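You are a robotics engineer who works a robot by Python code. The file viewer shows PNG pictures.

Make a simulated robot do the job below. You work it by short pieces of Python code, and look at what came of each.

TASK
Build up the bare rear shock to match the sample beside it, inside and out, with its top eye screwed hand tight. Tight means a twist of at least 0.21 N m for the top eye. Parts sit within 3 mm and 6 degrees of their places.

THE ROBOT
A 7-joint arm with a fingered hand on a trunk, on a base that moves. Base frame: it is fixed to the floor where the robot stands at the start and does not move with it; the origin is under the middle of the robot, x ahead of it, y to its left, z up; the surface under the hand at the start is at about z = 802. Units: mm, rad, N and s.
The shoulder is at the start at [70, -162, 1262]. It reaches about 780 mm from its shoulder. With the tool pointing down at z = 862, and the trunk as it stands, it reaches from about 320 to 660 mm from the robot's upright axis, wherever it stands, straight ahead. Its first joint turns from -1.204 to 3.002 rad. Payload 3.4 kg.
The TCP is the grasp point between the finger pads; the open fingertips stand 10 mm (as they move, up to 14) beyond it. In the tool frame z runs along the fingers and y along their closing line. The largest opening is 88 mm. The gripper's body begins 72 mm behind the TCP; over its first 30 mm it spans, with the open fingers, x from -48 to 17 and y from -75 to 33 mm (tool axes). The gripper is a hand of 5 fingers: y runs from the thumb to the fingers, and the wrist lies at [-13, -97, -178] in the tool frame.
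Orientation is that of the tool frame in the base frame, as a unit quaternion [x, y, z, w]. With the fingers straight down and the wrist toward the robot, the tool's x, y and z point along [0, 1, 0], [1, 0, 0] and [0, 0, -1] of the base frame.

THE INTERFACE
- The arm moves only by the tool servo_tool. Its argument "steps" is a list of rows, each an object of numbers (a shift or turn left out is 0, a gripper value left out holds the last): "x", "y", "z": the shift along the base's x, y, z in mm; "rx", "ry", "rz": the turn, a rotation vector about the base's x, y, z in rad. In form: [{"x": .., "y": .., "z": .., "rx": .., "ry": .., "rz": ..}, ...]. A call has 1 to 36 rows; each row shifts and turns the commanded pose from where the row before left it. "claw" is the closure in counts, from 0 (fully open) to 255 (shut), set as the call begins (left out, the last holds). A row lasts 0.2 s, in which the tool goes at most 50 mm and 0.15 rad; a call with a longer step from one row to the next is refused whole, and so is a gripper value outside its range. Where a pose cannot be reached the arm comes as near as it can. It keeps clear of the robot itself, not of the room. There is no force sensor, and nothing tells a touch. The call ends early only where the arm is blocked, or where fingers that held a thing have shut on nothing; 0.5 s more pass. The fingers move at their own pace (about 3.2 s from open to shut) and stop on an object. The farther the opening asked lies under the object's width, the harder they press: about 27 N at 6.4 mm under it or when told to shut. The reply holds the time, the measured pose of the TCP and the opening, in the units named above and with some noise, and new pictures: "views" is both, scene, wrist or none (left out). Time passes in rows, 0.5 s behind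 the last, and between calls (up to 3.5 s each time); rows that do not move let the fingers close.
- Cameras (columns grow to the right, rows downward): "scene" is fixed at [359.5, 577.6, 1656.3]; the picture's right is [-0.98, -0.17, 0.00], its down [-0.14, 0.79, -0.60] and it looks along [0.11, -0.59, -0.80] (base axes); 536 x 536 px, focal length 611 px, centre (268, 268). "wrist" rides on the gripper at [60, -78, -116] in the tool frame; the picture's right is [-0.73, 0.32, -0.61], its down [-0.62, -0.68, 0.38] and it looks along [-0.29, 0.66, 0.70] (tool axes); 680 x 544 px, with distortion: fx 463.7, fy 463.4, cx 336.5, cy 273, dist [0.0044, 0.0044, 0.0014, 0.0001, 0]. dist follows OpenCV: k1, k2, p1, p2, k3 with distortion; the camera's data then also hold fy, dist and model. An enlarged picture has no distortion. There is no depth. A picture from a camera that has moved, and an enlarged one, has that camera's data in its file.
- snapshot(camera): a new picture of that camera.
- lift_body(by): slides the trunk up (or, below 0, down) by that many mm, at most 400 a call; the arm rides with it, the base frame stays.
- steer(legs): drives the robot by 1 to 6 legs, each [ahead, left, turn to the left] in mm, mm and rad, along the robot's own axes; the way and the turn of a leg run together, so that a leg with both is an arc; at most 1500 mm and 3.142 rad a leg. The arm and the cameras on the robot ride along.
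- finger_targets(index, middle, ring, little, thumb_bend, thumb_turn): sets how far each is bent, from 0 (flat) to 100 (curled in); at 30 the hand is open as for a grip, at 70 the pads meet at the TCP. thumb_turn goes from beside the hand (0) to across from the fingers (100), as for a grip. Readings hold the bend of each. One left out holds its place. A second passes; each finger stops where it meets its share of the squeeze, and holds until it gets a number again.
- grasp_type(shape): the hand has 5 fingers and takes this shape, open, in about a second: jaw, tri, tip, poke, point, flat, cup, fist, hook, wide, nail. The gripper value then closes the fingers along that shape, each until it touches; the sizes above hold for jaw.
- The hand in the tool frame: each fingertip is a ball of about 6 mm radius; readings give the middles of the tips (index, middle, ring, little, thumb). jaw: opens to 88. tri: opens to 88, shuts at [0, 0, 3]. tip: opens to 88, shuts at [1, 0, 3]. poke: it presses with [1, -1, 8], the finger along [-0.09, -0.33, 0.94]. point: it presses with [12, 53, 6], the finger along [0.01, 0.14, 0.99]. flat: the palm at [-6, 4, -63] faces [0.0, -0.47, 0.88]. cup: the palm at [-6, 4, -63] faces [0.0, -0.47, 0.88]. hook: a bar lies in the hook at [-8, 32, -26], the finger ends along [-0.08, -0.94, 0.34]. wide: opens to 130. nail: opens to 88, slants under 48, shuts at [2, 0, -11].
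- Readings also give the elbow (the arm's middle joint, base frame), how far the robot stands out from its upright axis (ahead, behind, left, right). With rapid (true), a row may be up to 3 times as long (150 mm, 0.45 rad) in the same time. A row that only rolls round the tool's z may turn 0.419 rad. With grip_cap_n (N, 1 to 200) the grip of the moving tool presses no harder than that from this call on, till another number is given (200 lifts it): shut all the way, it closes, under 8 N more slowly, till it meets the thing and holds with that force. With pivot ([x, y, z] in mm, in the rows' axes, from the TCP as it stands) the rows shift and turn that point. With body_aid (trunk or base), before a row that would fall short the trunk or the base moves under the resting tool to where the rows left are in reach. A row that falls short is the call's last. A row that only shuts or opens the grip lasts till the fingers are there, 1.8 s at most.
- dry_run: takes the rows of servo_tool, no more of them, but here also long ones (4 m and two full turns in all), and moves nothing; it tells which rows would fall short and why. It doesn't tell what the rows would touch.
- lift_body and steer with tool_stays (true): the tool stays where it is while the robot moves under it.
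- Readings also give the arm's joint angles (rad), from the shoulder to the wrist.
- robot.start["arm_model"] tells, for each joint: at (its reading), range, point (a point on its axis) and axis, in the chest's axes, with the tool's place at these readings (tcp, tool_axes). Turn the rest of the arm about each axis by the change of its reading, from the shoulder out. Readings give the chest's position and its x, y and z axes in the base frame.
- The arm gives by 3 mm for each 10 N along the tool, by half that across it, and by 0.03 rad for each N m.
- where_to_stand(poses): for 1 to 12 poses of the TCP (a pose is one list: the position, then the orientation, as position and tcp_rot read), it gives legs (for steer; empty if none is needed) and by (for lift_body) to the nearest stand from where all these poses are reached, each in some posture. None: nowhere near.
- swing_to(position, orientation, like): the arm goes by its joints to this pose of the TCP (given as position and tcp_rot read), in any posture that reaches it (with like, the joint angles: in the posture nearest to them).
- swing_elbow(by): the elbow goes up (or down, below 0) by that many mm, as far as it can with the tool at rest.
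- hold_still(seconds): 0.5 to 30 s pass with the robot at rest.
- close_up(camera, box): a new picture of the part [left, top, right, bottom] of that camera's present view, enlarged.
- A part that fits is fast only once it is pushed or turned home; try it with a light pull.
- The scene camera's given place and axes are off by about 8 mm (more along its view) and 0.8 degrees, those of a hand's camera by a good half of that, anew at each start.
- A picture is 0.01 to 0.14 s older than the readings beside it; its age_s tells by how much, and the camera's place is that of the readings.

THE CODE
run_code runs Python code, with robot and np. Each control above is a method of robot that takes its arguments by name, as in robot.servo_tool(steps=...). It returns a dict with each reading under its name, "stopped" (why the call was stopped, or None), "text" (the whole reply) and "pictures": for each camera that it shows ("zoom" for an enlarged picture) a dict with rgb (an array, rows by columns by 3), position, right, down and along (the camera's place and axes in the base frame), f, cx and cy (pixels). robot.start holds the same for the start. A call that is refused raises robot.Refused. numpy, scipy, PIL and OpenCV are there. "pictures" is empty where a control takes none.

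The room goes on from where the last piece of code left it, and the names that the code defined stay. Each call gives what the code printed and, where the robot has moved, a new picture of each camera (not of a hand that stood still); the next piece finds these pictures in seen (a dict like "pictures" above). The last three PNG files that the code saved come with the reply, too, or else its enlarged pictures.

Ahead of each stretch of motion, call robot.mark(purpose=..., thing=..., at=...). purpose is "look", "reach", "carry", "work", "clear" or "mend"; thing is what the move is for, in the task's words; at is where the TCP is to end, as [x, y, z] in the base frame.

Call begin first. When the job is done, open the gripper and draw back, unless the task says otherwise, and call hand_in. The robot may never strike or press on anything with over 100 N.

Request:
begin()

```text
The code runs in /workdir/runs/start0.
clock: 0.0
position: [445.3, -104.4, 1153.8]
tcp_rot: [0.708, 0.707, 0.001, -0.001]
finger_gap: 87.7
shape: jaw
bend: [30.0, 30.0, 30.0, 30.0, 30.0, 97.0]
fingertips: [[5.1, 48.8, 1.4], [-9.1, 49.8, 3.3], [-23.8, 49.9, 0.1], [-35.1, 48.4, -15.8], [0.2, -50.1, 0.9]]
joint angles: [2.155, 0.784, -1.974, 2.293, 1.232, -1.272, 1.569]
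elbow: [274.7, -358.2, 1385.2]
trunk travel left (down, up): [-748.0, 192.0]
robot x, y, heading: [1.0, 0.3, -0.002]
stands out: [509.0, 261.0, 261.0, 433.0]
chest position: [1.6, -2.6, 1262.0]
chest axes: [[1.0, 0.0, -0.0006], [0.0, 1.0, 0.0016], [0.0006, -0.0016, 1.0]]
at 0 s; pictures: scene, wrist
```

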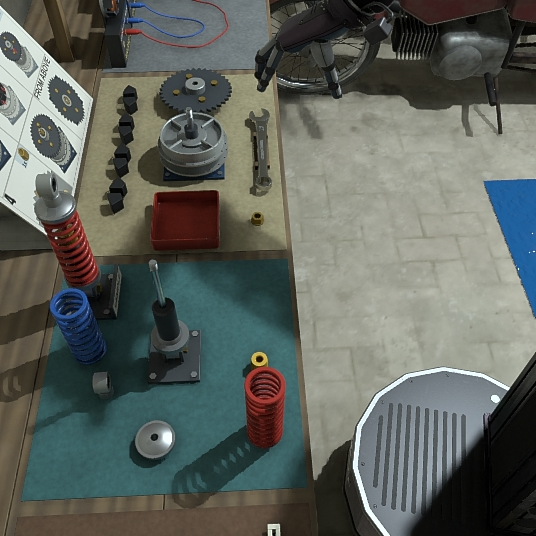

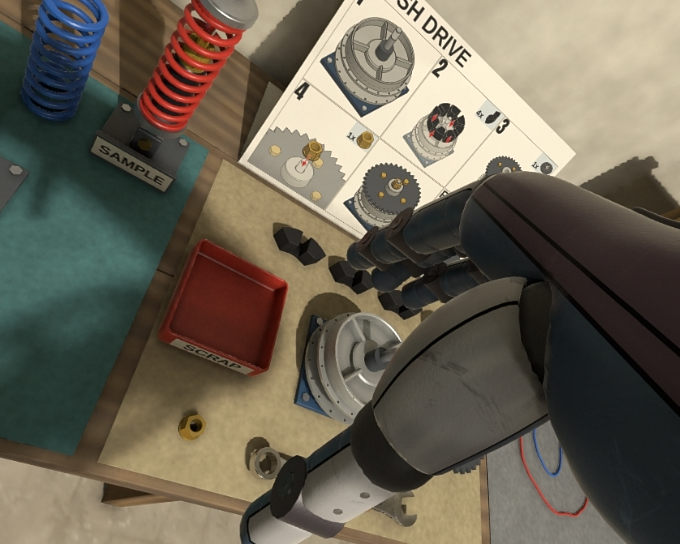

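```python
from PIL import Image
print(robot.start.keys())
print(robot.start['arm_model'])
for k,p in robot.start['pictures'].items(): print(k,{a:b for a,b in p.items() if a!='rgb'})
def save(p,n): Image.fromarray(p['rgb']).save(n)
z1=robot.close_up(camera='scene',box=[10,160,180,330])['pictures']['zoom'];save(z1,'a.png')
z2=robot.close_up(camera='scene',box=[70,250,300,480])['pictures']['zoom'];save(z2,'b.png')
z3=robot.close_up(camera='wrist',box=[70,0,290,200])['pictures']['zoom'];save(z3,'c.png')
print({a:b for a,b in z1.items() if a!='rgb'},z1['rgb'].shape)
```

```text
dict_keys(['stopped', 'text', 'clock', 'position', 'tcp_rot', 'finger_gap', 'shape', 'bend', 'fingertips', 'joint angles', 'elbow', 'trunk travel left (down, up)', 'robot x, y, heading', 'stands out', 'chest position', 'chest axes', 'pictures', 'arm_model'])
{'at': [2.15583, 0.78435, -1.97362, 2.29354, 1.23255, -1.27217, 1.5694], 'range': [[-1.15192, 2.96706], [-0.40143, 2.56563], [-2.56563, 2.56563], [0.03491, 2.51327], [-2.86234, 2.86234], [-1.41372, 1.41372], [-3.00197, 3.00197]], 'point': [[69.2, -93.1, 0.2], [69.2, -159.7, 0.3], [123.9, -225.1, 36.7], [273.1, -359.2, 122.4], [314.9, -282.2, 111.7], [346.6, -112.6, 69.8], [379.7, -112.7, 25.9]], 'axis': [[0.0, -1.0, 0.0016], [0.5527, -0.0013, -0.8334], [0.5899, -0.7057, 0.3924], [-0.2777, 0.2789, 0.9193], [0.1785, 0.9552, -0.2359], [0.7983, -0.0004, 0.6023], [0.6023, -0.0018, -0.7983]], 'slides': [False, False, False, False, False, False, False], 'tcp': [443.6, -100.4, -108.0], 'tool_axes': [[0.0002, 1.0, -0.002], [1.0, -0.0002, 0.0005], [0.0005, -0.002, -1.0]]}
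scene {'position': array([ 359.5,  577.6, 1656.3]), 'right': array([-0.9846, -0.1746,  0.    ]), 'down': array([-0.1393,  0.7853, -0.6032]), 'along': array([ 0.1053, -0.5939, -0.7976]), 'f': 610.9, 'cx': 268.0, 'cy': 268.0, 'age_s': 0.141}
wrist {'position': array([ 366.1,  -43.9, 1269.7]), 'right': array([ 0.3214, -0.7281,  0.6054]), 'down': array([-0.6826, -0.6213, -0.3848]), 'along': array([ 0.6563, -0.2895, -0.6967]), 'f': 463.7, 'cx': 336.5, 'cy': 273.0, 'fy': 463.4, 'dist': array([0.0044, 0.0044, 0.0014, 0.0001, 0.    ]), 'model': 'radial', 'age_s': 0.13}
{'position': array([ 359.5,  577.6, 1656.3]), 'right': array([-0.9846, -0.1746,  0.    ]), 'down': array([-0.1393,  0.7853, -0.6032]), 'along': array([ 0.1053, -0.5939, -0.7976]), 'f': 1926.1, 'cx': 813.5, 'cy': 340.5, 'age_s': 0.141} (536, 536, 3)
at 0 s; pictures: a.png, b.png, c.png
```

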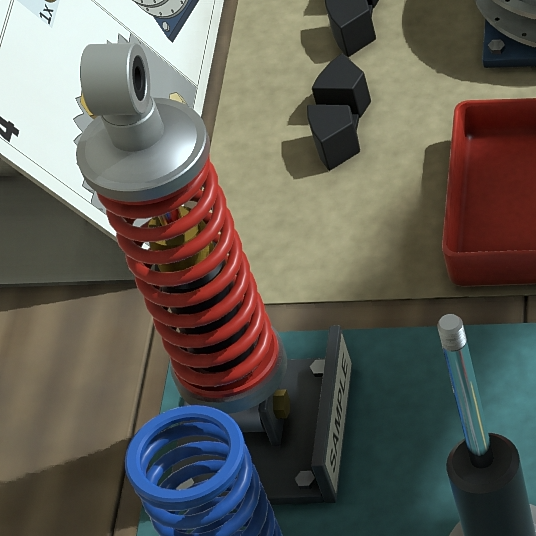

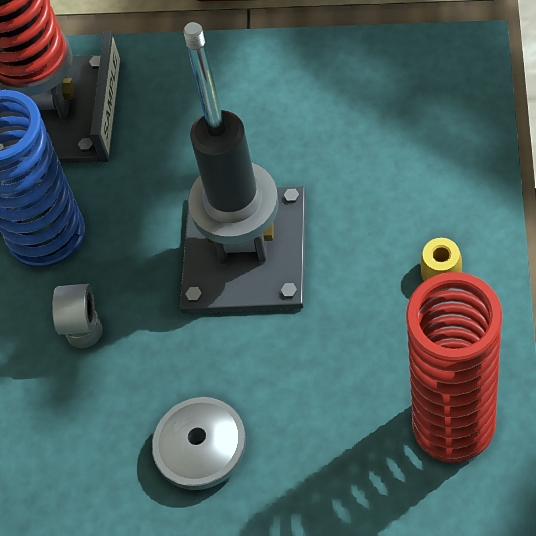

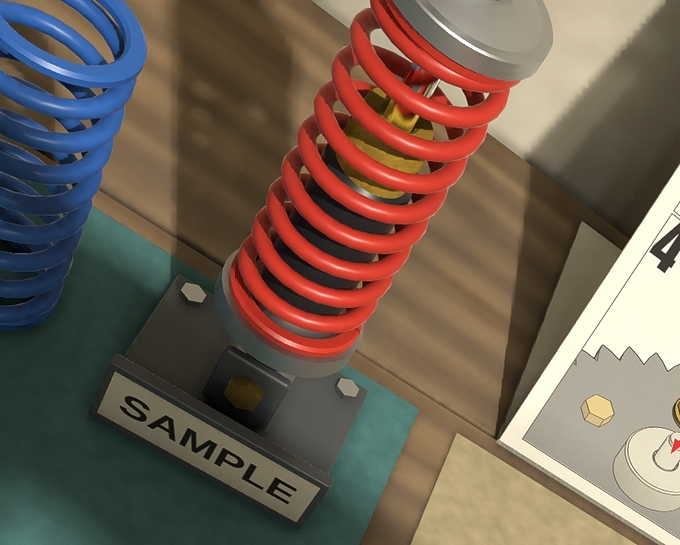

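```python
def zoom(cam,box,n=None):
    z=robot.close_up(camera=cam,box=box)['pictures']['zoom']
    if n: save(z,n)
    return z
z4=zoom('wrist',[150,15,240,95],'a.png')
z5=zoom('scene',[35,205,105,275],'b.png')
z6=zoom('scene',[220,335,310,455],'c.png')
```

```text
at 0 s; pictures: a.png, b.png, c.png
```

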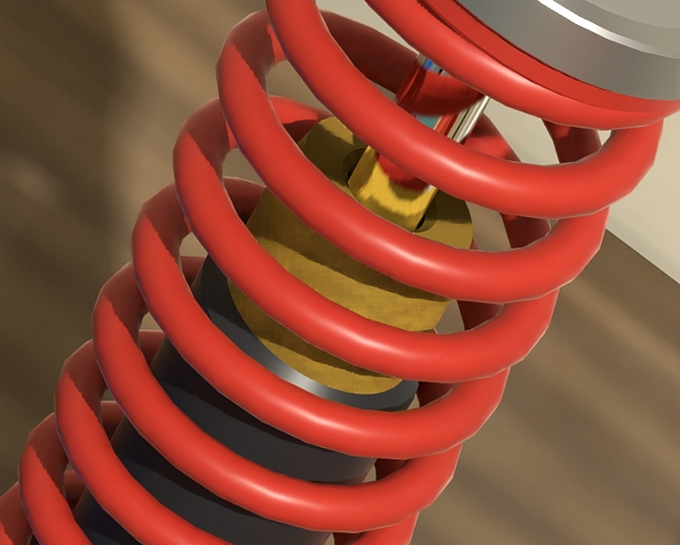

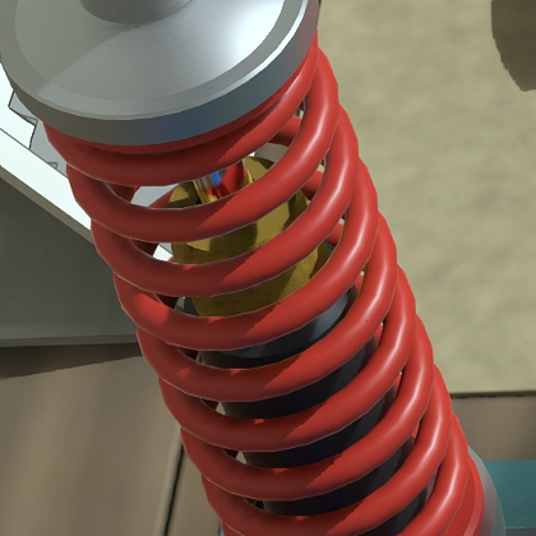

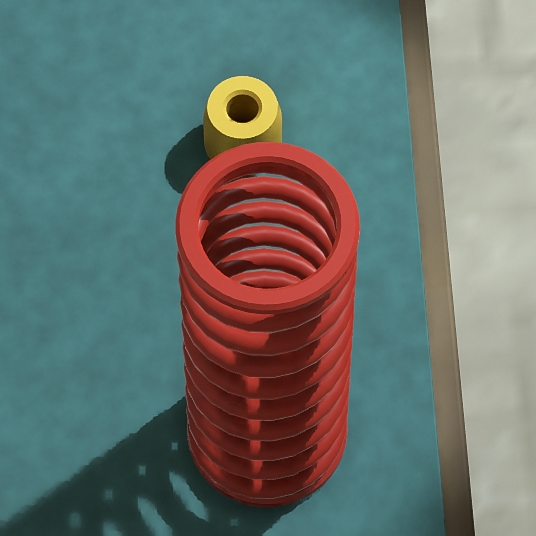

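```python
z7=zoom('scene',[70,350,140,420],'a.png')
z8=zoom('scene',[120,405,190,475],'b.png')
z9=zoom('scene',[115,250,205,340],'c.png')
```

```text
at 0 s; pictures: a.png, b.png, c.png
```

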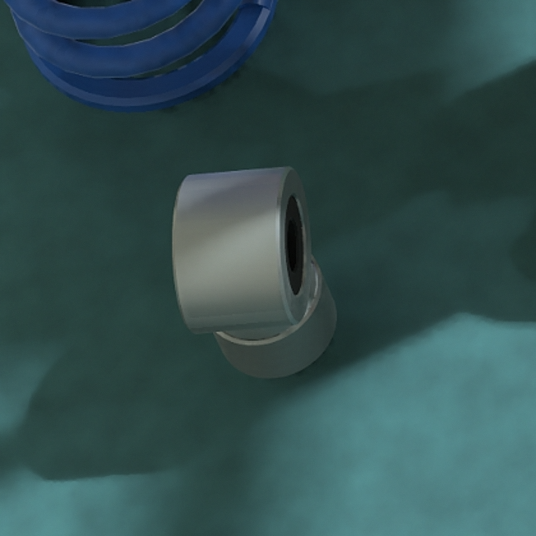

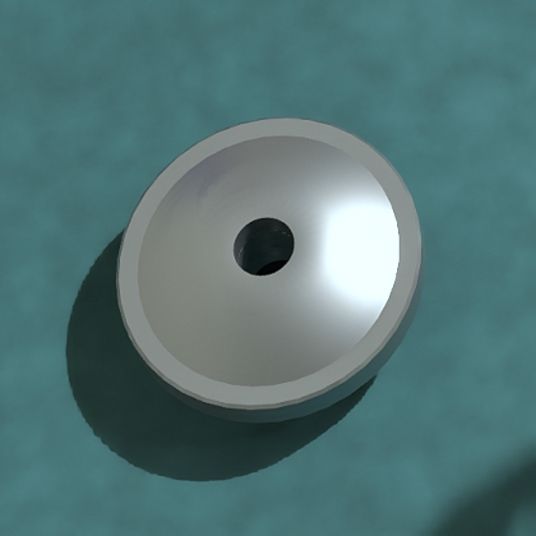

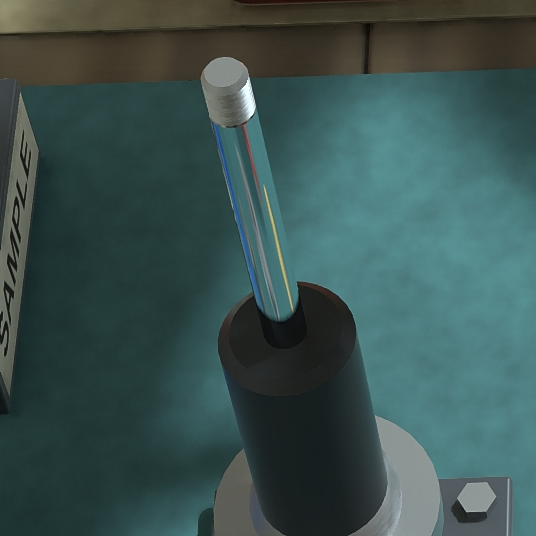

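```python
z10=zoom('scene',[20,163,90,233],'a.png')
z11=zoom('scene',[130,305,215,390],'b.png')
z12=zoom('wrist',[0,0,280,224],'c.png')
```

```text
at 0 s; pictures: a.png, b.png, c.png
```

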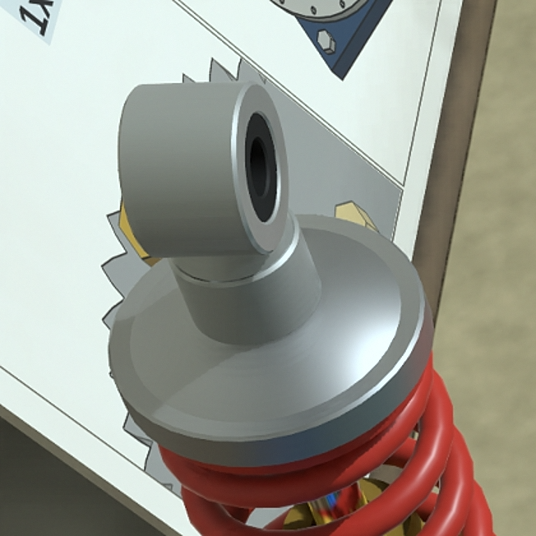

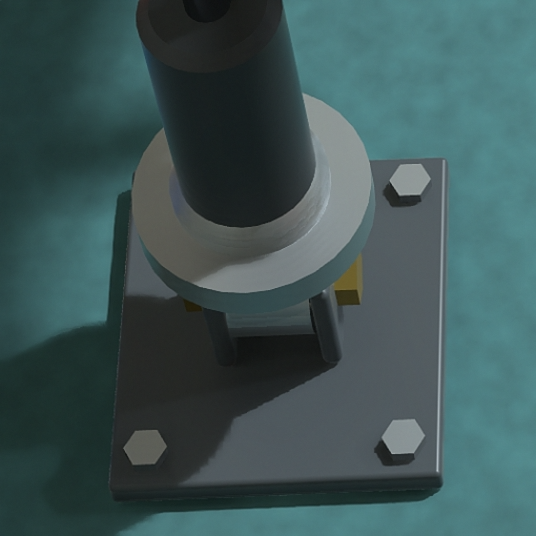

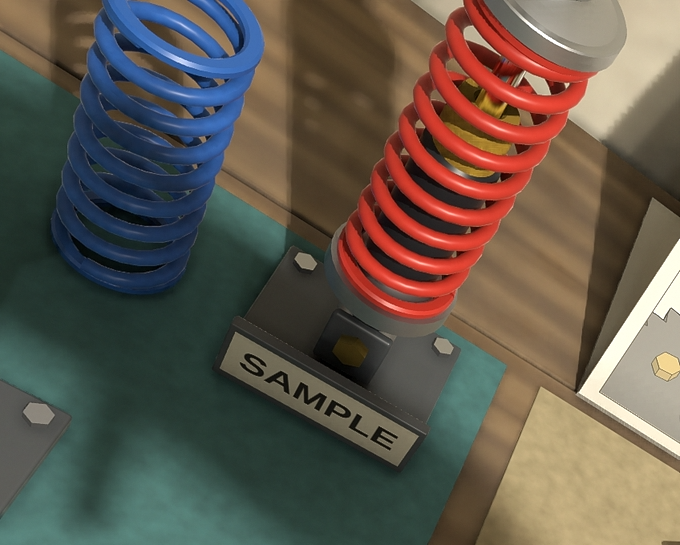

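```python
import cv2
from scipy.spatial.transform import Rotation as Rot
from scipy.optimize import least_squares
np.set_printoptions(precision=3,suppress=True,linewidth=160)
def camR(p): 
    M=np.array([p['right'],p['down'],p['along']]).T
    u,s,vt=np.linalg.svd(M); return u@vt
def nrm(p,uv):
    if 'dist' in p:
        K=np.array([[p['f'],0,p['cx']],[0,p.get('fy',p['f']),p['cy']],[0,0,1]])
        return cv2.undistortPoints(np.array([[uv]],float),K,np.array(p['dist']))[0,0]
    return np.array([(uv[0]-p['cx'])/p['f'],(uv[1]-p['cy'])/p.get('fy',p['f'])])
def ray(p,uv):
    d=camR(p)@np.r_[nrm(p,uv),1]; return np.array(p['position']),d/np.linalg.norm(d)
def onz(p,uv,z):
    o,d=ray(p,uv); return o+d*(z-o[2])/d[2]
def proj(p,X):
    c=(np.atleast_2d(X)-p['position'])@camR(p)
    x=c[:,0]/c[:,2];y=c[:,1]/c[:,2]
    if 'dist' in p:
        k1,k2,p1,p2,k3=p['dist'];r2=x*x+y*y;k=1+k1*r2+k2*r2*r2
        x,y=x*k+2*p1*x*y+p2*(r2+2*x*x),y*k+p1*(r2+2*y*y)+2*p2*x*y
    return np.c_[p['f']*x+p['cx'],p.get('fy',p['f'])*y+p['cy']]
def tri(*obs):
    A=np.zeros((3,3));b=np.zeros(3);rs=[ray(p,uv) for p,uv in obs]
    for o,d in rs:
        P=np.eye(3)-np.outer(d,d);A+=P;b+=P@o
    X=np.linalg.solve(A,b)
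    return X,[round(float(np.linalg.norm(np.cross(X-o,d))),2) for o,d in rs]
S0=robot.start['pictures']['scene'];W0=robot.start['pictures']['wrist']
print('bolt',tri((z12,(38,411)),(z11,(150,190))))
print('sample bolt',tri((z12,(306,261)),(z1,(186,486))))
print('sample sign top corner',tri((z12,(427,430)),(z1,(339,326))),tri((z12,(232,321)),(z1,(324,467))))
for n,uv in dict(a=(110,499),b=(441,487),c=(448,162)).items(): print(n,onz(z11,uv,803))
for n,uv in dict(a=(145,447),b=(404,436),c=(409,180)).items(): print(n,onz(z11,uv,817))
print('cap',onz(z8,(268,263),815),onz(z8,(117,270),815),onz(z8,(417,255),815))
print('eye',onz(z7,(276,318),803))
print('spring',onz(z6,(267,432),803))
print('bump',onz(z6,(242,106),828),onz(z6,(206,106),828),onz(z6,(278,106),828))
for z in [900,920,930,940,950]: print('sp top',onz(z6,(268,223),z),np.linalg.norm(onz(z6,(177,223),z)-onz(z6,(360,223),z)))
for z in [1000,1010,1020,1030]: print('rod top',onz(z9,(225,75),z))
for z in [930,940,950]: print('body top',onz(z9,(286,336),z))
for z in [850,860,870]: print('seat',onz(z11,(252,190),z))
```

```text
bolt (array([627.625, 113.226, 811.888]), [0.2, 0.2])
sample bolt (array([776.05 ,  99.674, 814.884]), [1.79, 1.79])
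sample sign top corner (array([720.003,   3.969, 841.489]), [2.02, 2.02]) (array([699.869,  90.083, 838.974]), [2.18, 2.18])
a [614.993 193.941 803.   ]
b [536.626 176.792 803.   ]
c [557.004  86.964 803.   ]
a [606.505 185.523 817.   ]
b [545.773 171.769 817.   ]
c [562.198 101.884 817.   ]
cap [575.651 280.556 815.   ] [602.902 286.756 815.   ] [548.767 274.223 815.   ]
eye [673.314 216.8   803.   ]
spring [424.596 237.327 803.   ]
bump [451.781 134.36  828.   ] [463.909 136.511 828.   ] [439.652 132.209 828.   ]
sp top [428.654 210.868 900.   ] 55.55300912013758
sp top [426.825 220.566 920.   ] 54.083935759827185
sp top [425.911 225.415 930.   ] 53.349399079672
sp top [424.996 230.264 940.   ] 52.61486239951684
sp top [424.082 235.113 950.   ] 51.880325719361636
rod top [ 601.608  107.121 1000.   ]
rod top [ 597.919  114.29  1010.   ]
rod top [ 594.23   121.459 1020.   ]
rod top [ 590.541  128.627 1030.   ]
body top [590.517 130.336 930.   ]
body top [587.336 136.494 940.   ]
body top [584.156 142.652 950.   ]
seat [590.994 129.962 850.   ]
seat [588.123 135.514 860.   ]
seat [585.252 141.066 870.   ]
at 0 s; pictures: none, as the robot has not moved
```

```python
AM=robot.start['arm_model']
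q_at=np.array(AM['at']);q_rng=np.array(AM['range']);Pj=np.array(AM['point']);Aj=np.array(AM['axis']);Aj/=np.linalg.norm(Aj,axis=1)[:,None]
tcp0=np.array(AM['tcp']);Rt0=np.array(AM['tool_axes']).T
def rod(a,t):
    K=np.array([[0,-a[2],a[1]],[a[2],0,-a[0]],[-a[1],a[0],0]]);return np.eye(3)+np.sin(t)*K+(1-np.cos(t))*K@K
def fk(q,full=False):
    R=np.eye(3);t=np.zeros(3);ps=[];ax=[]
    for i in range(7):
        ps.append(R@Pj[i]+t);ax.append(R@Aj[i])
        Ri=rod(Aj[i],q[i]-q_at[i]);t=t+R@(Pj[i]-Ri@Pj[i]);R=R@Ri
    if full: return R@tcp0+t,R@Rt0,np.array(ps),np.array(ax)
    return R@tcp0+t,R@Rt0
print(fk(np.zeros(7),True))
for uv in [(277,72),(287,250),(316,500)]: print('edge',onz(S0,uv,802))
for uv in [(347,470),(440,368),(370,400)]: print('base',onz(S0,uv,300),onz(S0,uv,400))
print('blue',onz(z2,(40,225),803))
print(robot.start['text'])
z=zoom('scene',[268,268,536,536],'a.png')
zh=zoom('scene',[240,0,360,120],'b.png')
z=zoom('wrist',[0,330,270,544],'c.png')
```

```text
(array([  39.985, -148.156, -770.127]), array([[-0.   ,  0.799, -0.602],
       [ 1.   , -0.001, -0.001],
       [-0.001, -0.602, -0.799]]), array([[  69.2  ,  -93.1  ,    0.2  ],
       [  69.195, -159.7  ,    0.31 ],
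       [  69.264, -159.812,  -92.395],
       [  97.882, -160.081, -308.656],
       [  69.434, -160.232, -392.211],
       [  69.518, -160.483, -569.762],
       [  69.542, -160.543, -624.743]]), array([[ 0.   , -1.   ,  0.002],
       [-1.   ,  0.   , -0.001],
       [ 0.001, -0.002, -1.   ],
       [-0.   , -1.   ,  0.001],
       [ 0.001, -0.001, -1.   ],
       [-0.   , -1.   ,  0.001],
       [ 0.   , -0.001, -1.   ]]))
edge [ 551.124 -622.342  802.   ]
edge [ 445.819 -104.352  802.   ]
edge [338.74  320.143 802.   ]
base [266.898  92.197 300.   ] [273.726 127.986 400.   ]
base [  64.866 -200.985  300.   ] [  86.589 -143.58   400.   ]
base [229.144 -85.099 300.   ] [238.755 -36.238 400.   ]
blue [728.889 147.401 803.   ]
clock: 0.0
position: [445.3, -104.4, 1153.8]
tcp_rot: [0.708, 0.707, 0.001, -0.001]
finger_gap: 87.7
shape: jaw
bend: [30.0, 30.0, 30.0, 30.0, 30.0, 97.0]
fingertips: [[5.1, 48.8, 1.4], [-9.1, 49.8, 3.3], [-23.8, 49.9, 0.1], [-35.1, 48.4, -15.8], [0.2, -50.1, 0.9]]
joint angles: [2.155, 0.784, -1.974, 2.293, 1.232, -1.272, 1.569]
elbow: [274.7, -358.2, 1385.2]
trunk travel left (down, up): [-748.0, 192.0]
robot x, y, heading: [1.0, 0.3, -0.002]
stands out: [509.0, 261.0, 261.0, 433.0]
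chest position: [1.6, -2.6, 1262.0]
chest axes: [[1.0, 0.0, -0.0006], [0.0, 1.0, 0.0016], [0.0006, -0.0016, 1.0]]
at 0 s; pictures: a.png, b.png, c.png
```

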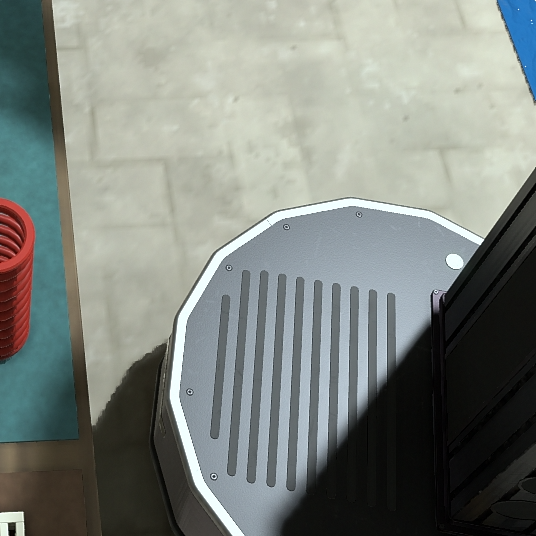

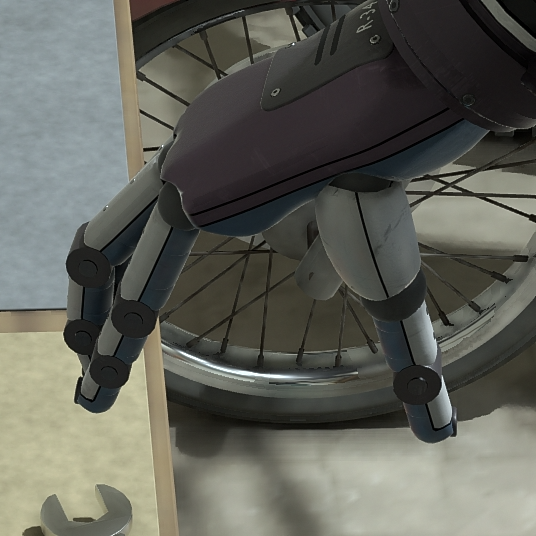

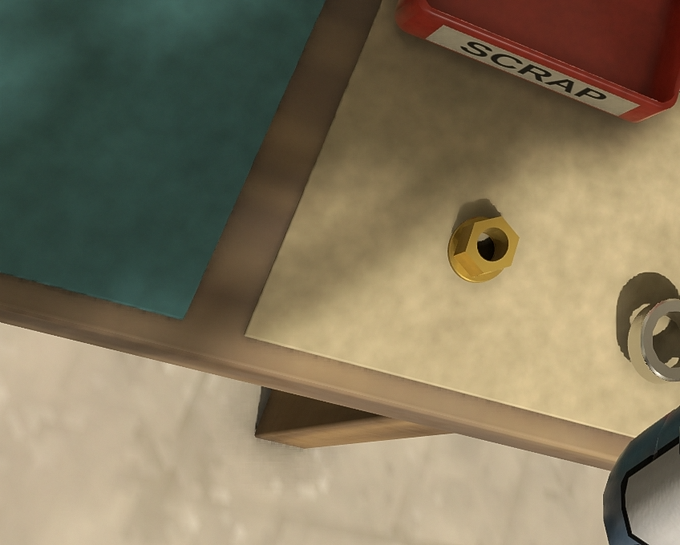

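```python
Rdown=np.array([[0,1,0],[1,0,0],[0,0,-1.]]).T
def Rz(a): return rod([0,0,1],a)
def ori(psi_deg,lean_deg=0):
    # lean>0: hand leans toward tool -x (little finger side down)
    return Rz(np.radians(psi_deg))@rod([1,0,0],np.radians(lean_deg))@Rdown
print(ori(0,27).T@np.array([0,0,1]))
def quat(R): return Rot.from_matrix(R).as_quat()
def ik(p,R,q0,w=0.02):
    mid=q_rng.mean(1);hr=(q_rng[:,1]-q_rng[:,0])/2
    def f(q):
        pp,RR=fk(q)
        return np.r_[(pp-p)/100,Rot.from_matrix(RR@R.T).as_rotvec(),w*((q-mid)/hr)**3]
    s=least_squares(f,np.clip(q0,q_rng[:,0]+.02,q_rng[:,1]-.02),bounds=(q_rng[:,0],q_rng[:,1]),max_nfev=40)
    return s.x,np.linalg.norm(s.fun[:6])
def inchest(p,R,b,h):
    Rb=Rz(b[2]);return Rb.T@(np.array(p)-[b[0],b[1],h]),Rb.T@R
poses=[('bump',[452,134,821],ori(35,27),1262),('bump up',[584,143,1080],ori(35,27),1262),('bump dn',[584,143,968],ori(35,27),1262),
('spr',[424,237,940],ori(35),1262),('spr up',[424,237,1200],ori(35),1262),('spr ov',[584,143,1200],ori(35),1262),('spr dn',[584,143,1010],ori(35),1262),
('cap',[576,281,815],ori(15),1262),('cap up',[584,143,1070],ori(40),1262),('eye',[673,217,835],ori(-75),1200)]
for b in [(25,250,0.55),(25,250,0.75),(10,320,0.4),(40,180,0.8)]:
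    print(b);q=q_at.copy()
    for n,p,R,h in poses:
        q,e=ik(*inchest(p,R,b,h),q);print('  ',n,q,round(e,3))
    for h in [1300,1450]:
        out=[]
        for sg in (1,-1):
            qq=q_at.copy();last=None
            for ps in range(30,30+sg*220,sg*15):
                qq,e=ik(*inchest([584,143,1080],ori(ps),b,h),qq)
                if e>0.01: break
                last=ps
            out.append(last)
        print('   screw',h,out)
r=robot.where_to_stand(poses=[list(map(float,p))+list(map(float,quat(R))) for n,p,R,h in poses]);print(r['text'])
```

```text
[ 0.454  0.    -0.891]
(25, 250, 0.55)
   bump [ 0.623  1.455 -1.753  1.734  1.031  0.267  0.726] 0.001
   bump up [-0.265  2.112 -0.471  1.731  0.229  0.523  2.091] 0.0
   bump dn [-0.734  1.888 -0.12   1.613  0.254  0.409  1.886] 0.0
   spr [-1.141  2.11   0.192  2.511 -0.013 -1.016  2.058] 0.002
   spr up [ 0.205  2.103  0.138  2.513  1.691 -0.957  0.988] 0.073
   spr ov [ 0.268  1.967 -0.191  1.944  1.8   -0.891  0.272] 0.0
   spr dn [ 0.262  1.665 -0.615  1.993  1.167 -0.622  0.551] 0.0
   cap [ 0.617  0.924 -1.203  1.665  0.296 -0.964  1.36 ] 0.0
   cap up [ 0.312  1.766 -0.528  1.995  1.483 -0.675  0.285] 0.0
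   eye [ 1.508  0.567 -2.314  0.998  1.471 -1.337  2.401] 0.001
   screw 1300 [135, -120]
   screw 1450 [150, -120]
(25, 250, 0.75)
   bump [-0.089  1.559 -1.289  1.726  1.3    0.542  0.553] 0.0
   bump up [ 0.139  2.141 -1.018  1.754  0.348  0.584  1.933] 0.0
   bump dn [-0.01   1.863 -0.991  1.636  0.49   0.485  1.643] 0.0
   spr [ 0.204  1.698 -1.116  2.513  0.045 -0.843  1.717] 0.086
   spr up [ 0.573  2.566 -0.716  2.492 -0.621  0.393  3.002] 0.287
   spr ov [ 0.226  2.538 -0.819  1.982 -0.283  0.39   2.538] 0.001
   spr dn [ 0.271  2.018 -1.025  2.032  0.877 -0.192  1.032] 0.0
   cap [ 0.351  1.138 -1.009  1.759  0.252 -0.924  1.517] 0.0
   cap up [ 0.977  1.996 -1.266  2.032  1.567 -0.609  0.178] 0.0
   eye [ 1.536  0.891 -2.3    1.189  1.384 -1.342  2.484] 0.001
   screw 1300 [135, -150]
   screw 1450 [180, -105]
(10, 320, 0.4)
   bump [ 0.563  1.391 -1.549  1.521  0.092  0.375  1.578] 0.001
   bump up [ 1.395  1.482 -1.483  1.47  -0.943  0.968  2.85 ] 0.001
   bump dn [ 1.125  1.383 -1.545  1.344 -0.716  0.74   2.526] 0.0
   spr [-1.007  1.995  0.128  2.408  0.016 -0.749  1.816] 0.001
   spr up [ 0.306  2.039 -0.012  2.467  1.673 -0.895  0.747] 0.001
   spr ov [-0.085  1.923  0.145  1.744  1.925 -0.915  0.002] 0.0
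   spr dn [ 0.405  1.453 -0.564  1.792  1.369 -0.799  0.103] 0.0
   cap [ 0.529  0.86  -1.001  1.577  0.379 -0.873  1.029] 0.0
   cap up [ 1.014  1.519 -1.04   1.788  1.568 -0.906 -0.046] 0.0
   eye [ 1.439  0.494 -2.205  0.835  1.382 -1.319  2.218] 0.001
   screw 1300 [120, -60]
   screw 1450 [120, -120]
(40, 180, 0.8)
   bump [-1.025  1.129  0.079  1.889  0.467 -0.011  1.097] 0.0
   bump up [-1.152  1.156  1.166  1.815 -1.096  0.914  3.002] 0.191
   bump dn [-1.152  1.215  0.793  1.783 -1.18   0.565  3.002] 0.046
   spr [-0.392  0.015  0.493  2.513 -2.672  1.414  3.002] 0.238
   spr up [-1.152  0.99   1.523  2.495 -1.143  0.84   3.002] 0.894
   spr ov [-1.152  1.265  1.635  1.922 -1.342  1.291  3.002] 0.466
   spr dn [-0.301  0.613  0.815  2.152 -2.192  1.414  3.002] 0.212
   cap [ 0.04   0.03   0.543  1.73  -2.862  1.117  3.002] 0.249
   cap up [-0.389  0.852  0.913  2.114 -1.897  1.414  3.002] 0.266
   eye [ 1.423 -0.106  2.064  1.163 -2.401 -0.842  1.497] 0.0
   screw 1300 [195, -150]
   screw 1450 [210, -90]
legs: [[150.0, 75.0, 0.0], [0.0, 0.0, 0.524]]
by: 0.0
at 0 s; pictures: scene, wrist
```

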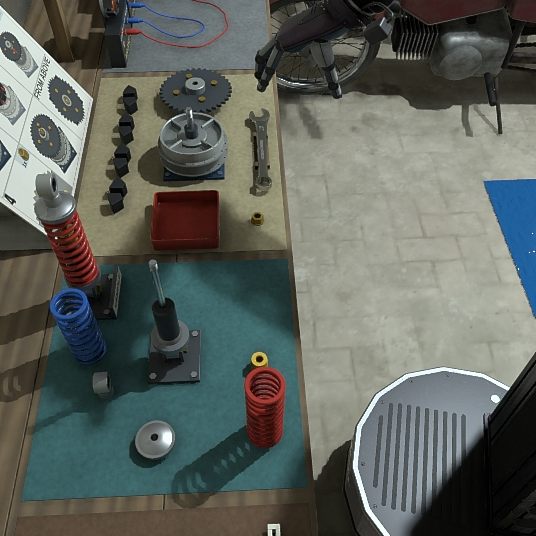

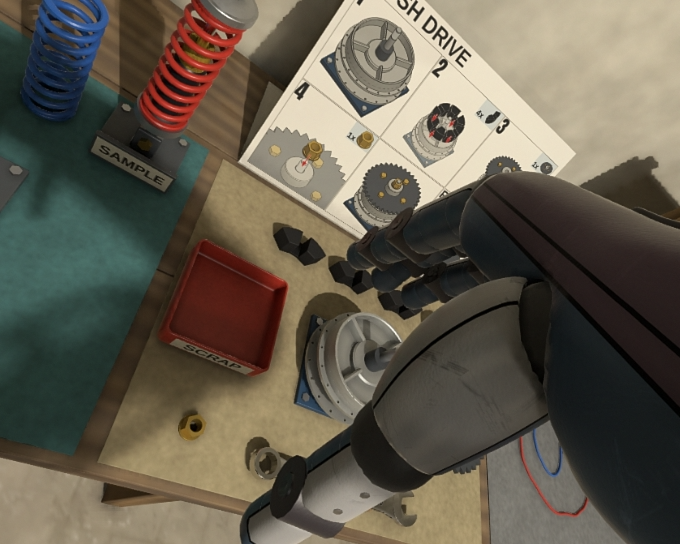

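```python
import time
def mosaic(cam,k=3,box=None):
    W,H=(536,536) if cam=='scene' else (680,544)
    base=S0 if cam=='scene' else W0
    box=box or [0,0,W,H]
    tw,th=W/k,H/k
    f=base['f']*k;cx=(base['cx']-box[0])*k;cy=(base['cy']-box[1])*k
    ow,oh=int((box[2]-box[0])*k),int((box[3]-box[1])*k)
    out=np.zeros((oh,ow,3),np.uint8);ps=[]
    nx=int(np.ceil((box[2]-box[0]-3)/(tw-3)));ny=int(np.ceil((box[3]-box[1]-3)/(th-3)))
    for x in np.linspace(box[0],max(box[0],box[2]-tw),nx):
        for y in np.linspace(box[1],max(box[1],box[3]-th),ny):
            z=robot.close_up(camera=cam,box=[float(x),float(y),float(min(W,x+tw)),float(min(H,y+th))])['pictures']['zoom'];ps.append(z)
            s=f/z['f'];M=np.array([[s,0,cx-s*z['cx']],[0,s,cy-s*z['cy']]])
            im=cv2.warpAffine(z['rgb'],M,(ow,oh),flags=cv2.INTER_LINEAR);m=cv2.warpAffine(np.full(z['rgb'].shape[:2],255,np.uint8),M,(ow,oh))==255
            out[m]=im[m]
    d={a:np.mean([p[a] for p in ps],0) for a in ('position','right','down','along')}
    d.update(rgb=out,f=f,cx=cx,cy=cy,cam=cam,sd=np.std([p['position'] for p in ps],0));return d
t=time.time()
MS0=mosaic('scene',4,[0,0,360,536]);print(time.time()-t)
MW0=mosaic('wrist',3);print(time.time()-t,MW0['sd'],MW0['position'])
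r=robot.snapshot(camera='wrist');print(r['text'],r.keys())
save(MW0,'a.png')
```

```text
13.754562377929688
36.195265769958496 [0. 0. 0.] [ 366.1  -43.9 1269.7]
taken dict_keys(['stopped', 'text', 'taken', 'pictures'])
at 0 s; pictures: none, as the robot has not moved
```

```python
LOG=[]
def show(r):
    global cur
    cur=r;LOG.append({k:v for k,v in r.items() if k not in('pictures','text')})
    print(r['text'])
robot.mark(purpose='reach',thing='bump stop of the rear shock',at=[452,134,822])
r=robot.steer(legs=[[0,265,0.3]]);show(r)
```

```text
clock: 2.1
position: [416.9, 297.1, 1152.0]
tcp_rot: [0.594, 0.805, 0.0, -0.002]
finger_gap: 87.7
shape: jaw
bend: [30.0, 30.0, 30.0, 30.0, 30.0, 97.0]
fingertips: [[5.1, 48.8, 1.4], [-9.1, 49.8, 3.3], [-23.8, 49.9, 0.1], [-35.1, 48.4, -15.8], [0.2, -50.1, 0.9]]
joint angles: [2.155, 0.789, -1.974, 2.293, 1.232, -1.271, 1.567]
elbow: [328.1, 4.0, 1382.0]
trunk travel left (down, up): [-748.0, 192.0]
robot x, y, heading: [-39.9, 266.3, 0.301]
stands out: [509.0, 261.0, 261.0, 436.0]
chest position: [-37.6, 263.5, 1261.5]
chest axes: [[0.9555, 0.2949, -0.0007], [-0.2949, 0.9555, 0.0034], [0.0017, -0.003, 1.0]]
at 2 s; pictures: scene, wrist
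```

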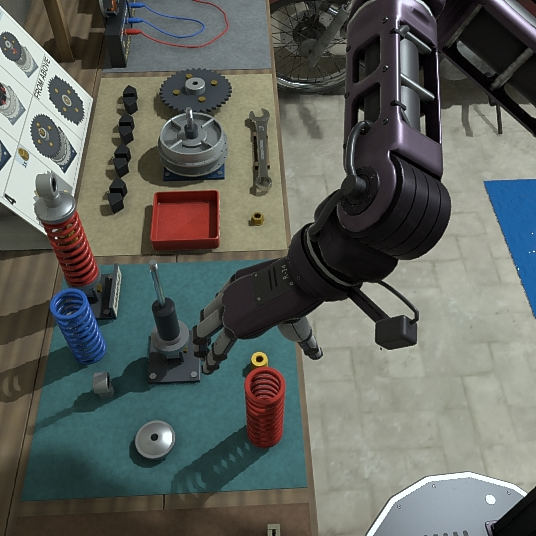

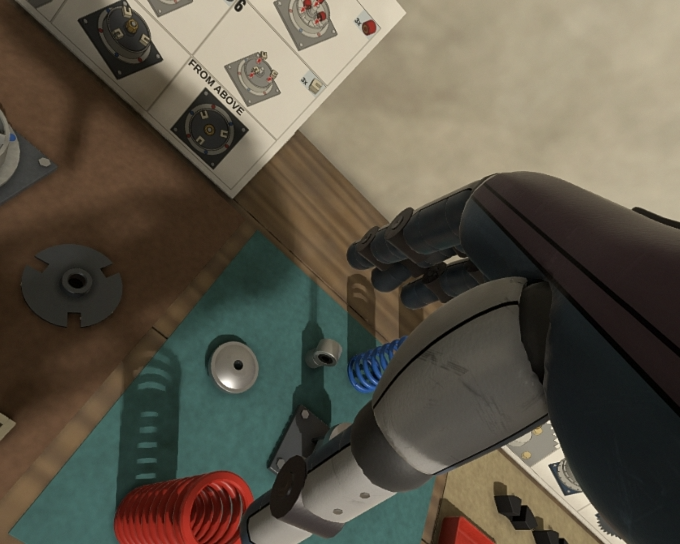

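```python
MW1=mosaic('wrist',3);MS1=mosaic('scene',4,[0,230,420,536]);R1=cur
print(MW1['position'],MW1['sd'],seen['wrist']['position'])
def crop(M,box,s=1,n=None,grid=0,pts=None):
    x0,y0,x1,y1=[int(v) for v in box]
    A=np.array([[s,0,-x0*s],[0,s,-y0*s]],float)
    im=cv2.warpAffine(M['rgb'],A,(int((x1-x0)*s),int((y1-y0)*s)),flags=cv2.INTER_CUBIC)
    d={k:v for k,v in M.items() if k!='rgb'};d.update(rgb=im,f=M['f']*s,cx=(M['cx']-x0)*s,cy=(M['cy']-y0)*s)
    if n: save(d,n)
    return d
w1a=zoom('wrist',[270,310,383,400],'a.png')
w1b=zoom('wrist',[180,322,293,412],'b.png')
w1c=crop(MW1,[0,650,1200,1632],1,'c.png')
```

```text
[ 324.4  330.8 1268.8] [0. 0. 0.] [ 324.4  330.8 1268.8]
at 2 s; pictures: a.png, b.png, c.png
```

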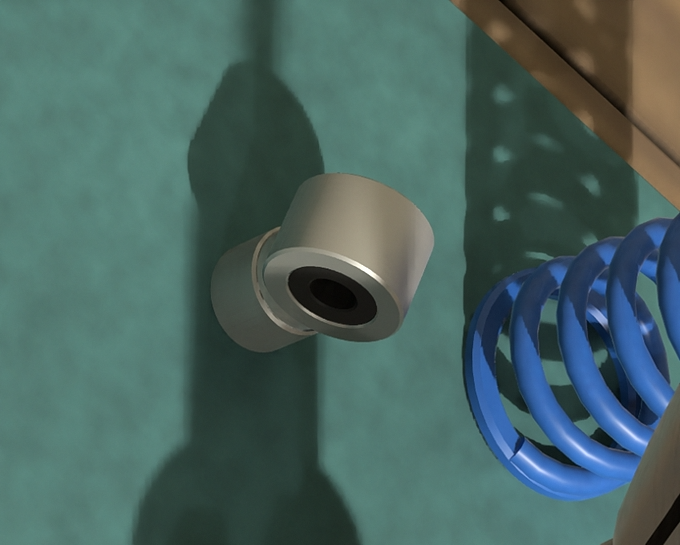

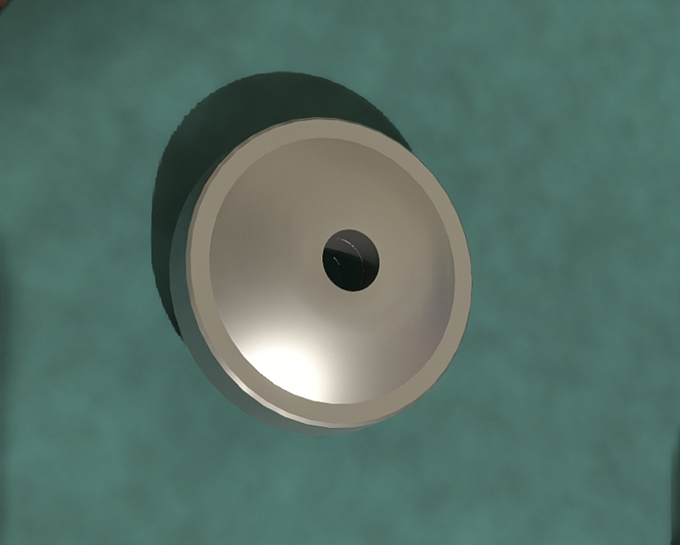

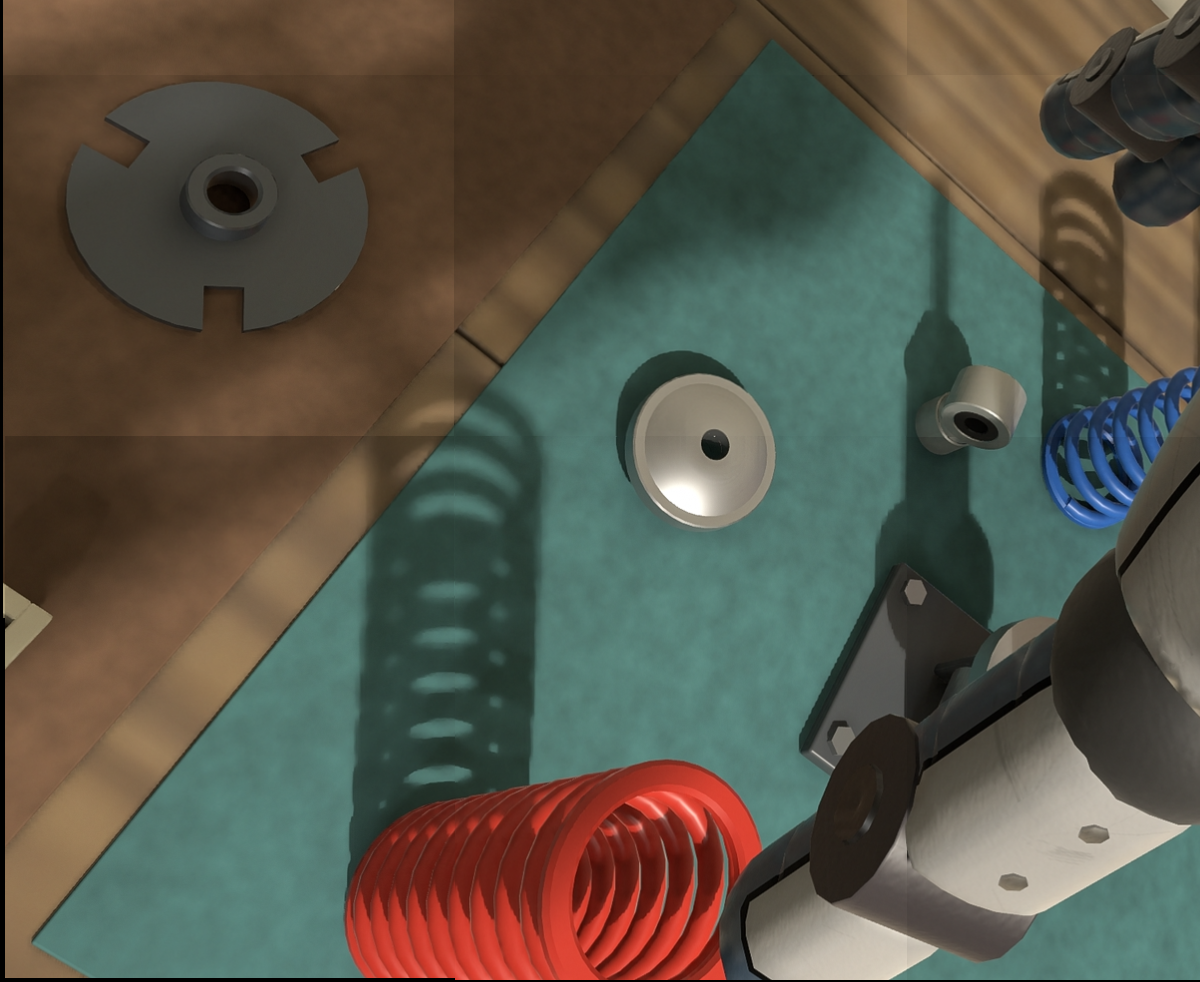

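```python
GX0,GY0,GS=330,-500,2.0  # grid px per mm
GW,GH=int(520*GS),int(1000*GS)
def rect(M,z=802):
    xs,ys=np.meshgrid(np.arange(GW)/GS+GX0,np.arange(GH)/GS+GY0)
    X=np.c_[xs.ravel(),ys.ravel(),np.full(xs.size,z)]
    uv=proj(M,X);uv[((X-M['position'])@np.array(M['along']))<10]=-10
    uv=uv.reshape(GH,GW,2).astype(np.float32)
    g=M['rgb'].astype(np.float32).mean(2)
    dist=abs((M['position'][2]-z)/M['along'][2]);sg=M['f']/dist/GS*0.5
    g=cv2.GaussianBlur(g,(0,0),max(sg,.5))
    im=cv2.remap(g,uv[...,0],uv[...,1],cv2.INTER_LINEAR)
    l=np.log(im+8);hp=cv2.GaussianBlur(l,(0,0),1.5)-cv2.GaussianBlur(l,(0,0),6)
    return np.clip(hp,-.04,.04),im>3,hp
def match(A,B,ra,rb,step=50,h=40,sr=36,thr=0.6):
    out=[]
    for y in range(h+sr,GH-h-sr,step):
        for x in range(h+sr,GW-h-sr,step):
            sl=np.s_[y-h:y+h,x-h:x+h]
            if ra[1][sl].mean()<1 or rb[1][sl].mean()<1: continue
            if (abs(ra[2][sl])>.06).mean()>.003: continue
            c=cv2.matchTemplate(rb[0][y-h-sr:y+h+sr,x-h-sr:x+h+sr],ra[0][sl],cv2.TM_CCOEFF_NORMED)
            j,i=np.unravel_index(c.argmax(),c.shape)
            if c.max()<thr or not(0<i<2*sr and 0<j<2*sr): continue
            Hs=np.array([[c[j,i-1]+c[j,i+1]-2*c[j,i],(c[j+1,i+1]+c[j-1,i-1]-c[j+1,i-1]-c[j-1,i+1])/4],[0,c[j-1,i]+c[j+1,i]-2*c[j,i]]]);Hs[1,0]=Hs[0,1]
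            ev=np.linalg.eigvalsh(-Hs)
            if ev[0]<0.35*ev[1]: continue
            d=-np.linalg.solve(Hs,[(c[j,i+1]-c[j,i-1])/2,(c[j+1,i]-c[j-1,i])/2])+[i-sr,j-sr]
            Xa=np.array([x/GS+GX0,y/GS+GY0,802]);Xb=Xa+np.r_[d/GS,0]
            out.append((proj(A,Xa)[0],proj(B,Xb)[0],Xa,Xb-Xa,c.max()))
    if len(out)>8:
        Hh,m=cv2.findHomography(np.array([o[2][:2] for o in out]),np.array([(o[2]+o[3])[:2] for o in out]),cv2.RANSAC,0.5)
        out=[o for o,k in zip(out,m.ravel()) if k]
    return out
rS0=rect(MS0);rW0=rect(MW0);rW1=rect(MW1)
m0=match(MS0,MW0,rS0,rW0);m1=match(MS0,MW1,rS0,rW1)
for m in (m0,m1):
    print(len(m))
    for o in m[::max(1,len(m)//10)]: print(o[2],o[3],round(float(o[4]),2))
def Rof(r): return Rot.from_quat(r['tcp_rot']).as_matrix()
for r,M in ((robot.start,MW0),(R1,MW1)):
    R=Rof(r);print(r['tcp_rot'],R.T@(M['position']-r['position']));print(R.T@camR(M))
wf=zoom('wrist',[320,215,450,319],'a.png')
wt=zoom('wrist',[215,440,345,544],'b.png')
sf=zoom('scene',[185,270,335,420],'c.png')
```

```text
22
[ 568. -262.  802.] [ 7.567 -1.306  0.   ] 0.96
[ 568. -212.  802.] [ 6.67  -1.806  0.   ] 0.84
[743. -87. 802.] [4.504 1.304 0.   ] 0.79
[493. -62. 802.] [ 5.028 -4.415  0.   ] 0.77
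[493. -37. 802.] [ 4.714 -4.183  0.   ] 0.87
[543. -37. 802.] [ 4.554 -3.24   0.   ] 0.94
[518. -12. 802.] [ 4.406 -3.773  0.   ] 0.92
[568. -12. 802.] [ 4.143 -2.676  0.   ] 0.95
[618. -12. 802.] [ 3.91  -1.555  0.   ] 0.88
[568.  13. 802.] [ 3.744 -2.75   0.   ] 0.95
[568.  38. 802.] [ 3.411 -2.797  0.   ] 0.88
17
[543. 213. 802.] [ 1.873 -5.083  0.   ] 0.98
[518. 238. 802.] [ 1.821 -5.798  0.   ] 0.93
[743. 238. 802.] [-0.217 -1.117  0.   ] 0.61
[643. 263. 802.] [ 0.425 -3.393  0.   ] 0.92
[393. 288. 802.] [ 1.778 -8.649  0.   ] 0.74
[643. 288. 802.] [-0.007 -3.546  0.   ] 0.93
[668. 288. 802.] [-0.232 -2.947  0.   ] 0.89
[693. 288. 802.] [-0.471 -2.55   0.   ] 0.91
[643. 313. 802.] [-0.418 -3.858  0.   ] 0.9
[668. 313. 802.] [-0.594 -3.332  0.   ] 0.9
[693. 313. 802.] [-0.746 -2.65   0.   ] 0.86
[718. 313. 802.] [-1.022 -2.164  0.   ] 0.86
[618. 338. 802.] [-0.505 -4.275  0.   ] 0.72
[643. 338. 802.] [-0.661 -3.897  0.   ] 0.78
[668. 338. 802.] [-0.869 -3.363  0.   ] 0.85
[693. 338. 802.] [-1.052 -2.696  0.   ] 0.82
[718. 338. 802.] [-1.361 -2.27   0.   ] 0.83
[0.708, 0.707, 0.001, -0.001] [  60.715  -79.286 -115.729]
[[-0.726 -0.623 -0.291]
 [ 0.322 -0.682  0.657]
 [-0.607  0.383  0.696]]
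[0.594, 0.805, 0.0, -0.002] [  59.858  -78.723 -116.421]
[[-0.726 -0.623 -0.291]
 [ 0.321 -0.681  0.659]
 [-0.608  0.385  0.694]]
at 2 s; pictures: a.png, b.png, c.png
```

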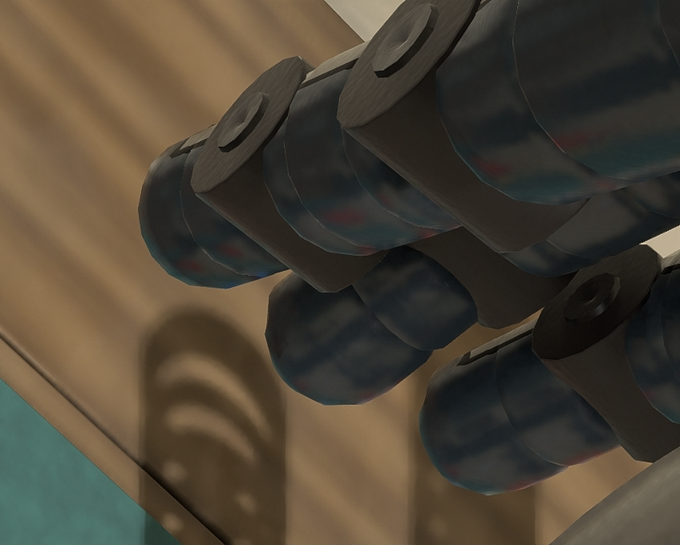

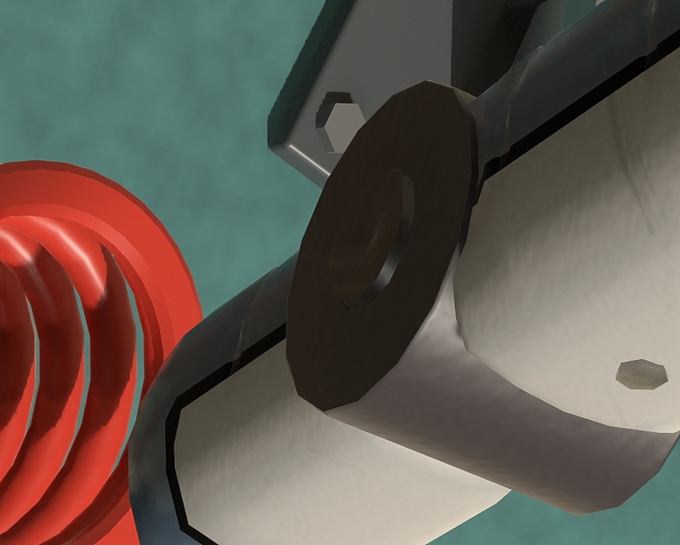

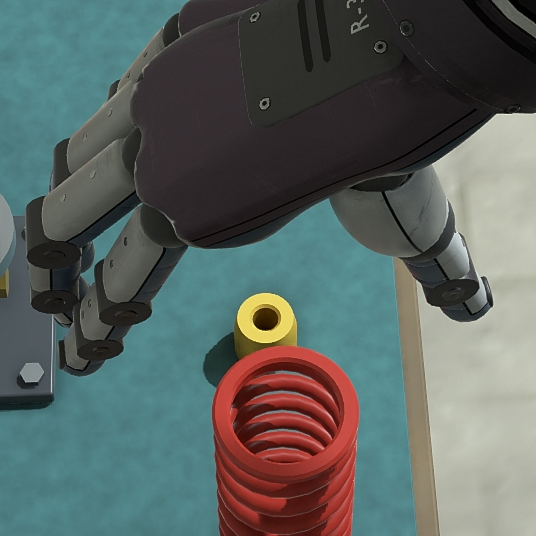

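```python
MOUNT=[]
def addmount(r,M):
    R=Rof(r);MOUNT.append((R.T@(np.array(M['position'])-r['position']),R.T@camR(M)))
    global tm,Rm
    tm=np.mean([m[0] for m in MOUNT],0);Rm=Rot.from_matrix([m[1] for m in MOUNT]).mean().as_matrix()
addmount(robot.start,MW0);addmount(R1,MW1)
def toolpose(M):
    R=camR(M)@Rm.T;return np.array(M['position'])-R@tm,R
CAL=np.r_[np.zeros(12),802]
def isscene(p): return abs(p['position'][2]-1656.3)<.01
def fix(p,c=None):
    c=CAL if c is None else c
    k=c[:6] if isscene(p) else c[6:12]
    R=camR(p);R2=R@Rot.from_rotvec(k[3:]).as_matrix()
    d=dict(p);d.update(position=np.array(p['position'])+R@k[:3],right=R2[:,0],down=R2[:,1],along=R2[:,2]);return d
PLANE=[(MS0,MW0,m0),(MS0,MW1,m1)]
PTS={'bolt a':[(z11,(145,447)),(w1c,(915.5,591.5))],'caphole':[(z8,(263.5,246.5)),(w1b,(350.5,260))],'capring':[(z8,(268,260.5)),(w1b,(332,270.5))],
'bush':[(z7,(294,245)),(w1a,(332.5,296))],'sign':[(z12,(427,430)),(z1,(339,326))]}
ft=np.array(R1['fingertips'])
TIPS=[(wf,(210,215),MW1,ft[0]),(wf,(336,336),MW1,ft[1]),(wf,(488,425),MW1,ft[2]),(wt,(275,470),MW1,ft[4]),(zh,(96,393),MW0,ft[0]),(zh,(432,421),MW0,ft[4]),(sf,(83,354),MW1,ft[0]),(sf,(465,297),MW1,ft[4])]
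def onzs(p,uv,z):
    uv=np.array(uv);d=np.c_[(uv[:,0]-p['cx'])/p['f'],(uv[:,1]-p['cy'])/p['f'],np.ones(len(uv))]@camR(p).T
    return p['position']+d*((z-p['position'][2])/d[:,2])[:,None]
def resid(c,v=False):
    out=[c[:3]/[5,5,9],c[3:6]/.009,c[6:9]/[3,3,5],c[9:12]/.005,[(c[12]-802.5)/1.5]]
    for A,B,m in PLANE:
        e=(onzs(fix(A,c),[o[0] for o in m],c[12])-onzs(fix(B,c),[o[1] for o in m],c[12]))[:,:2]
        out.append((e-e.mean(0)).ravel()/.2);out.append(e.mean(0)/.25)
        if v: print('plane',e.mean(0),e.std(0))
    for n,ob in PTS.items():
        ob=[(fix(p,c),uv) for p,uv in ob];X,e=tri(*ob)
        for p,uv in ob:
            o,d=ray(p,uv);out.append(np.cross(X-o,d)/.3)
        if v: print(n,X,e)
    for p,uv,M,t in TIPS:
        P,R=toolpose(M);o,d=ray(fix(p,c),uv);X=P+R@t;e=(X-o)-d*((X-o)@d);out.append(e/1.0)
        if v: print('tip',R.T@e)
    return np.concatenate(out)
def calib():
    global CAL
    s=least_squares(resid,CAL,x_scale=[1,1,1,.002,.002,.002]*2+[1],loss='soft_l1');CAL=s.x
    print(CAL,'\nsd',np.sqrt(np.diag(np.linalg.inv(s.jac.T@s.jac))));resid(CAL,True)
calib()
for z in (822,826,830): print(onz(fix(z6),(242,106),z))
```

```text
[ -1.128  -7.586  10.821   0.     -0.003  -0.011  -1.76   -2.267   0.387  -0.009   0.01   -0.001 803.723] 
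sd [0.986 0.762 1.167 0.001 0.001 0.001 0.584 0.584 0.891 0.001 0.002 0.001 0.928]
plane [ 0.177 -0.123] [0.103 0.105]
plane [ 0.026 -0.135] [0.102 0.084]
bolt a [609.369 176.569 815.902] [0.07, 0.07]
caphole [576.457 272.087 825.429] [0.05, 0.05]
capring [576.826 271.801 817.592] [0.03, 0.03]
bush [664.313 208.081 837.168] [0.16, 0.16]
sign [722.451  -1.172 841.108] [0.65, 0.65]
tip [-0.242  0.259 -0.397]
tip [ 0.386  0.277 -0.062]
tip [-0.454 -0.223 -0.092]
tip [0.559 0.805 0.118]
tip [-0.138 -0.571 -0.032]
tip [-0.024 -0.171 -0.021]
tip [-0.095 -0.545 -0.026]
tip [0.129 0.24  0.107]
[456.471 121.17  822.   ]
[456.019 123.31  826.   ]
[455.568 125.45  830.   ]
at 2 s; pictures: none, as the robot has not moved
```

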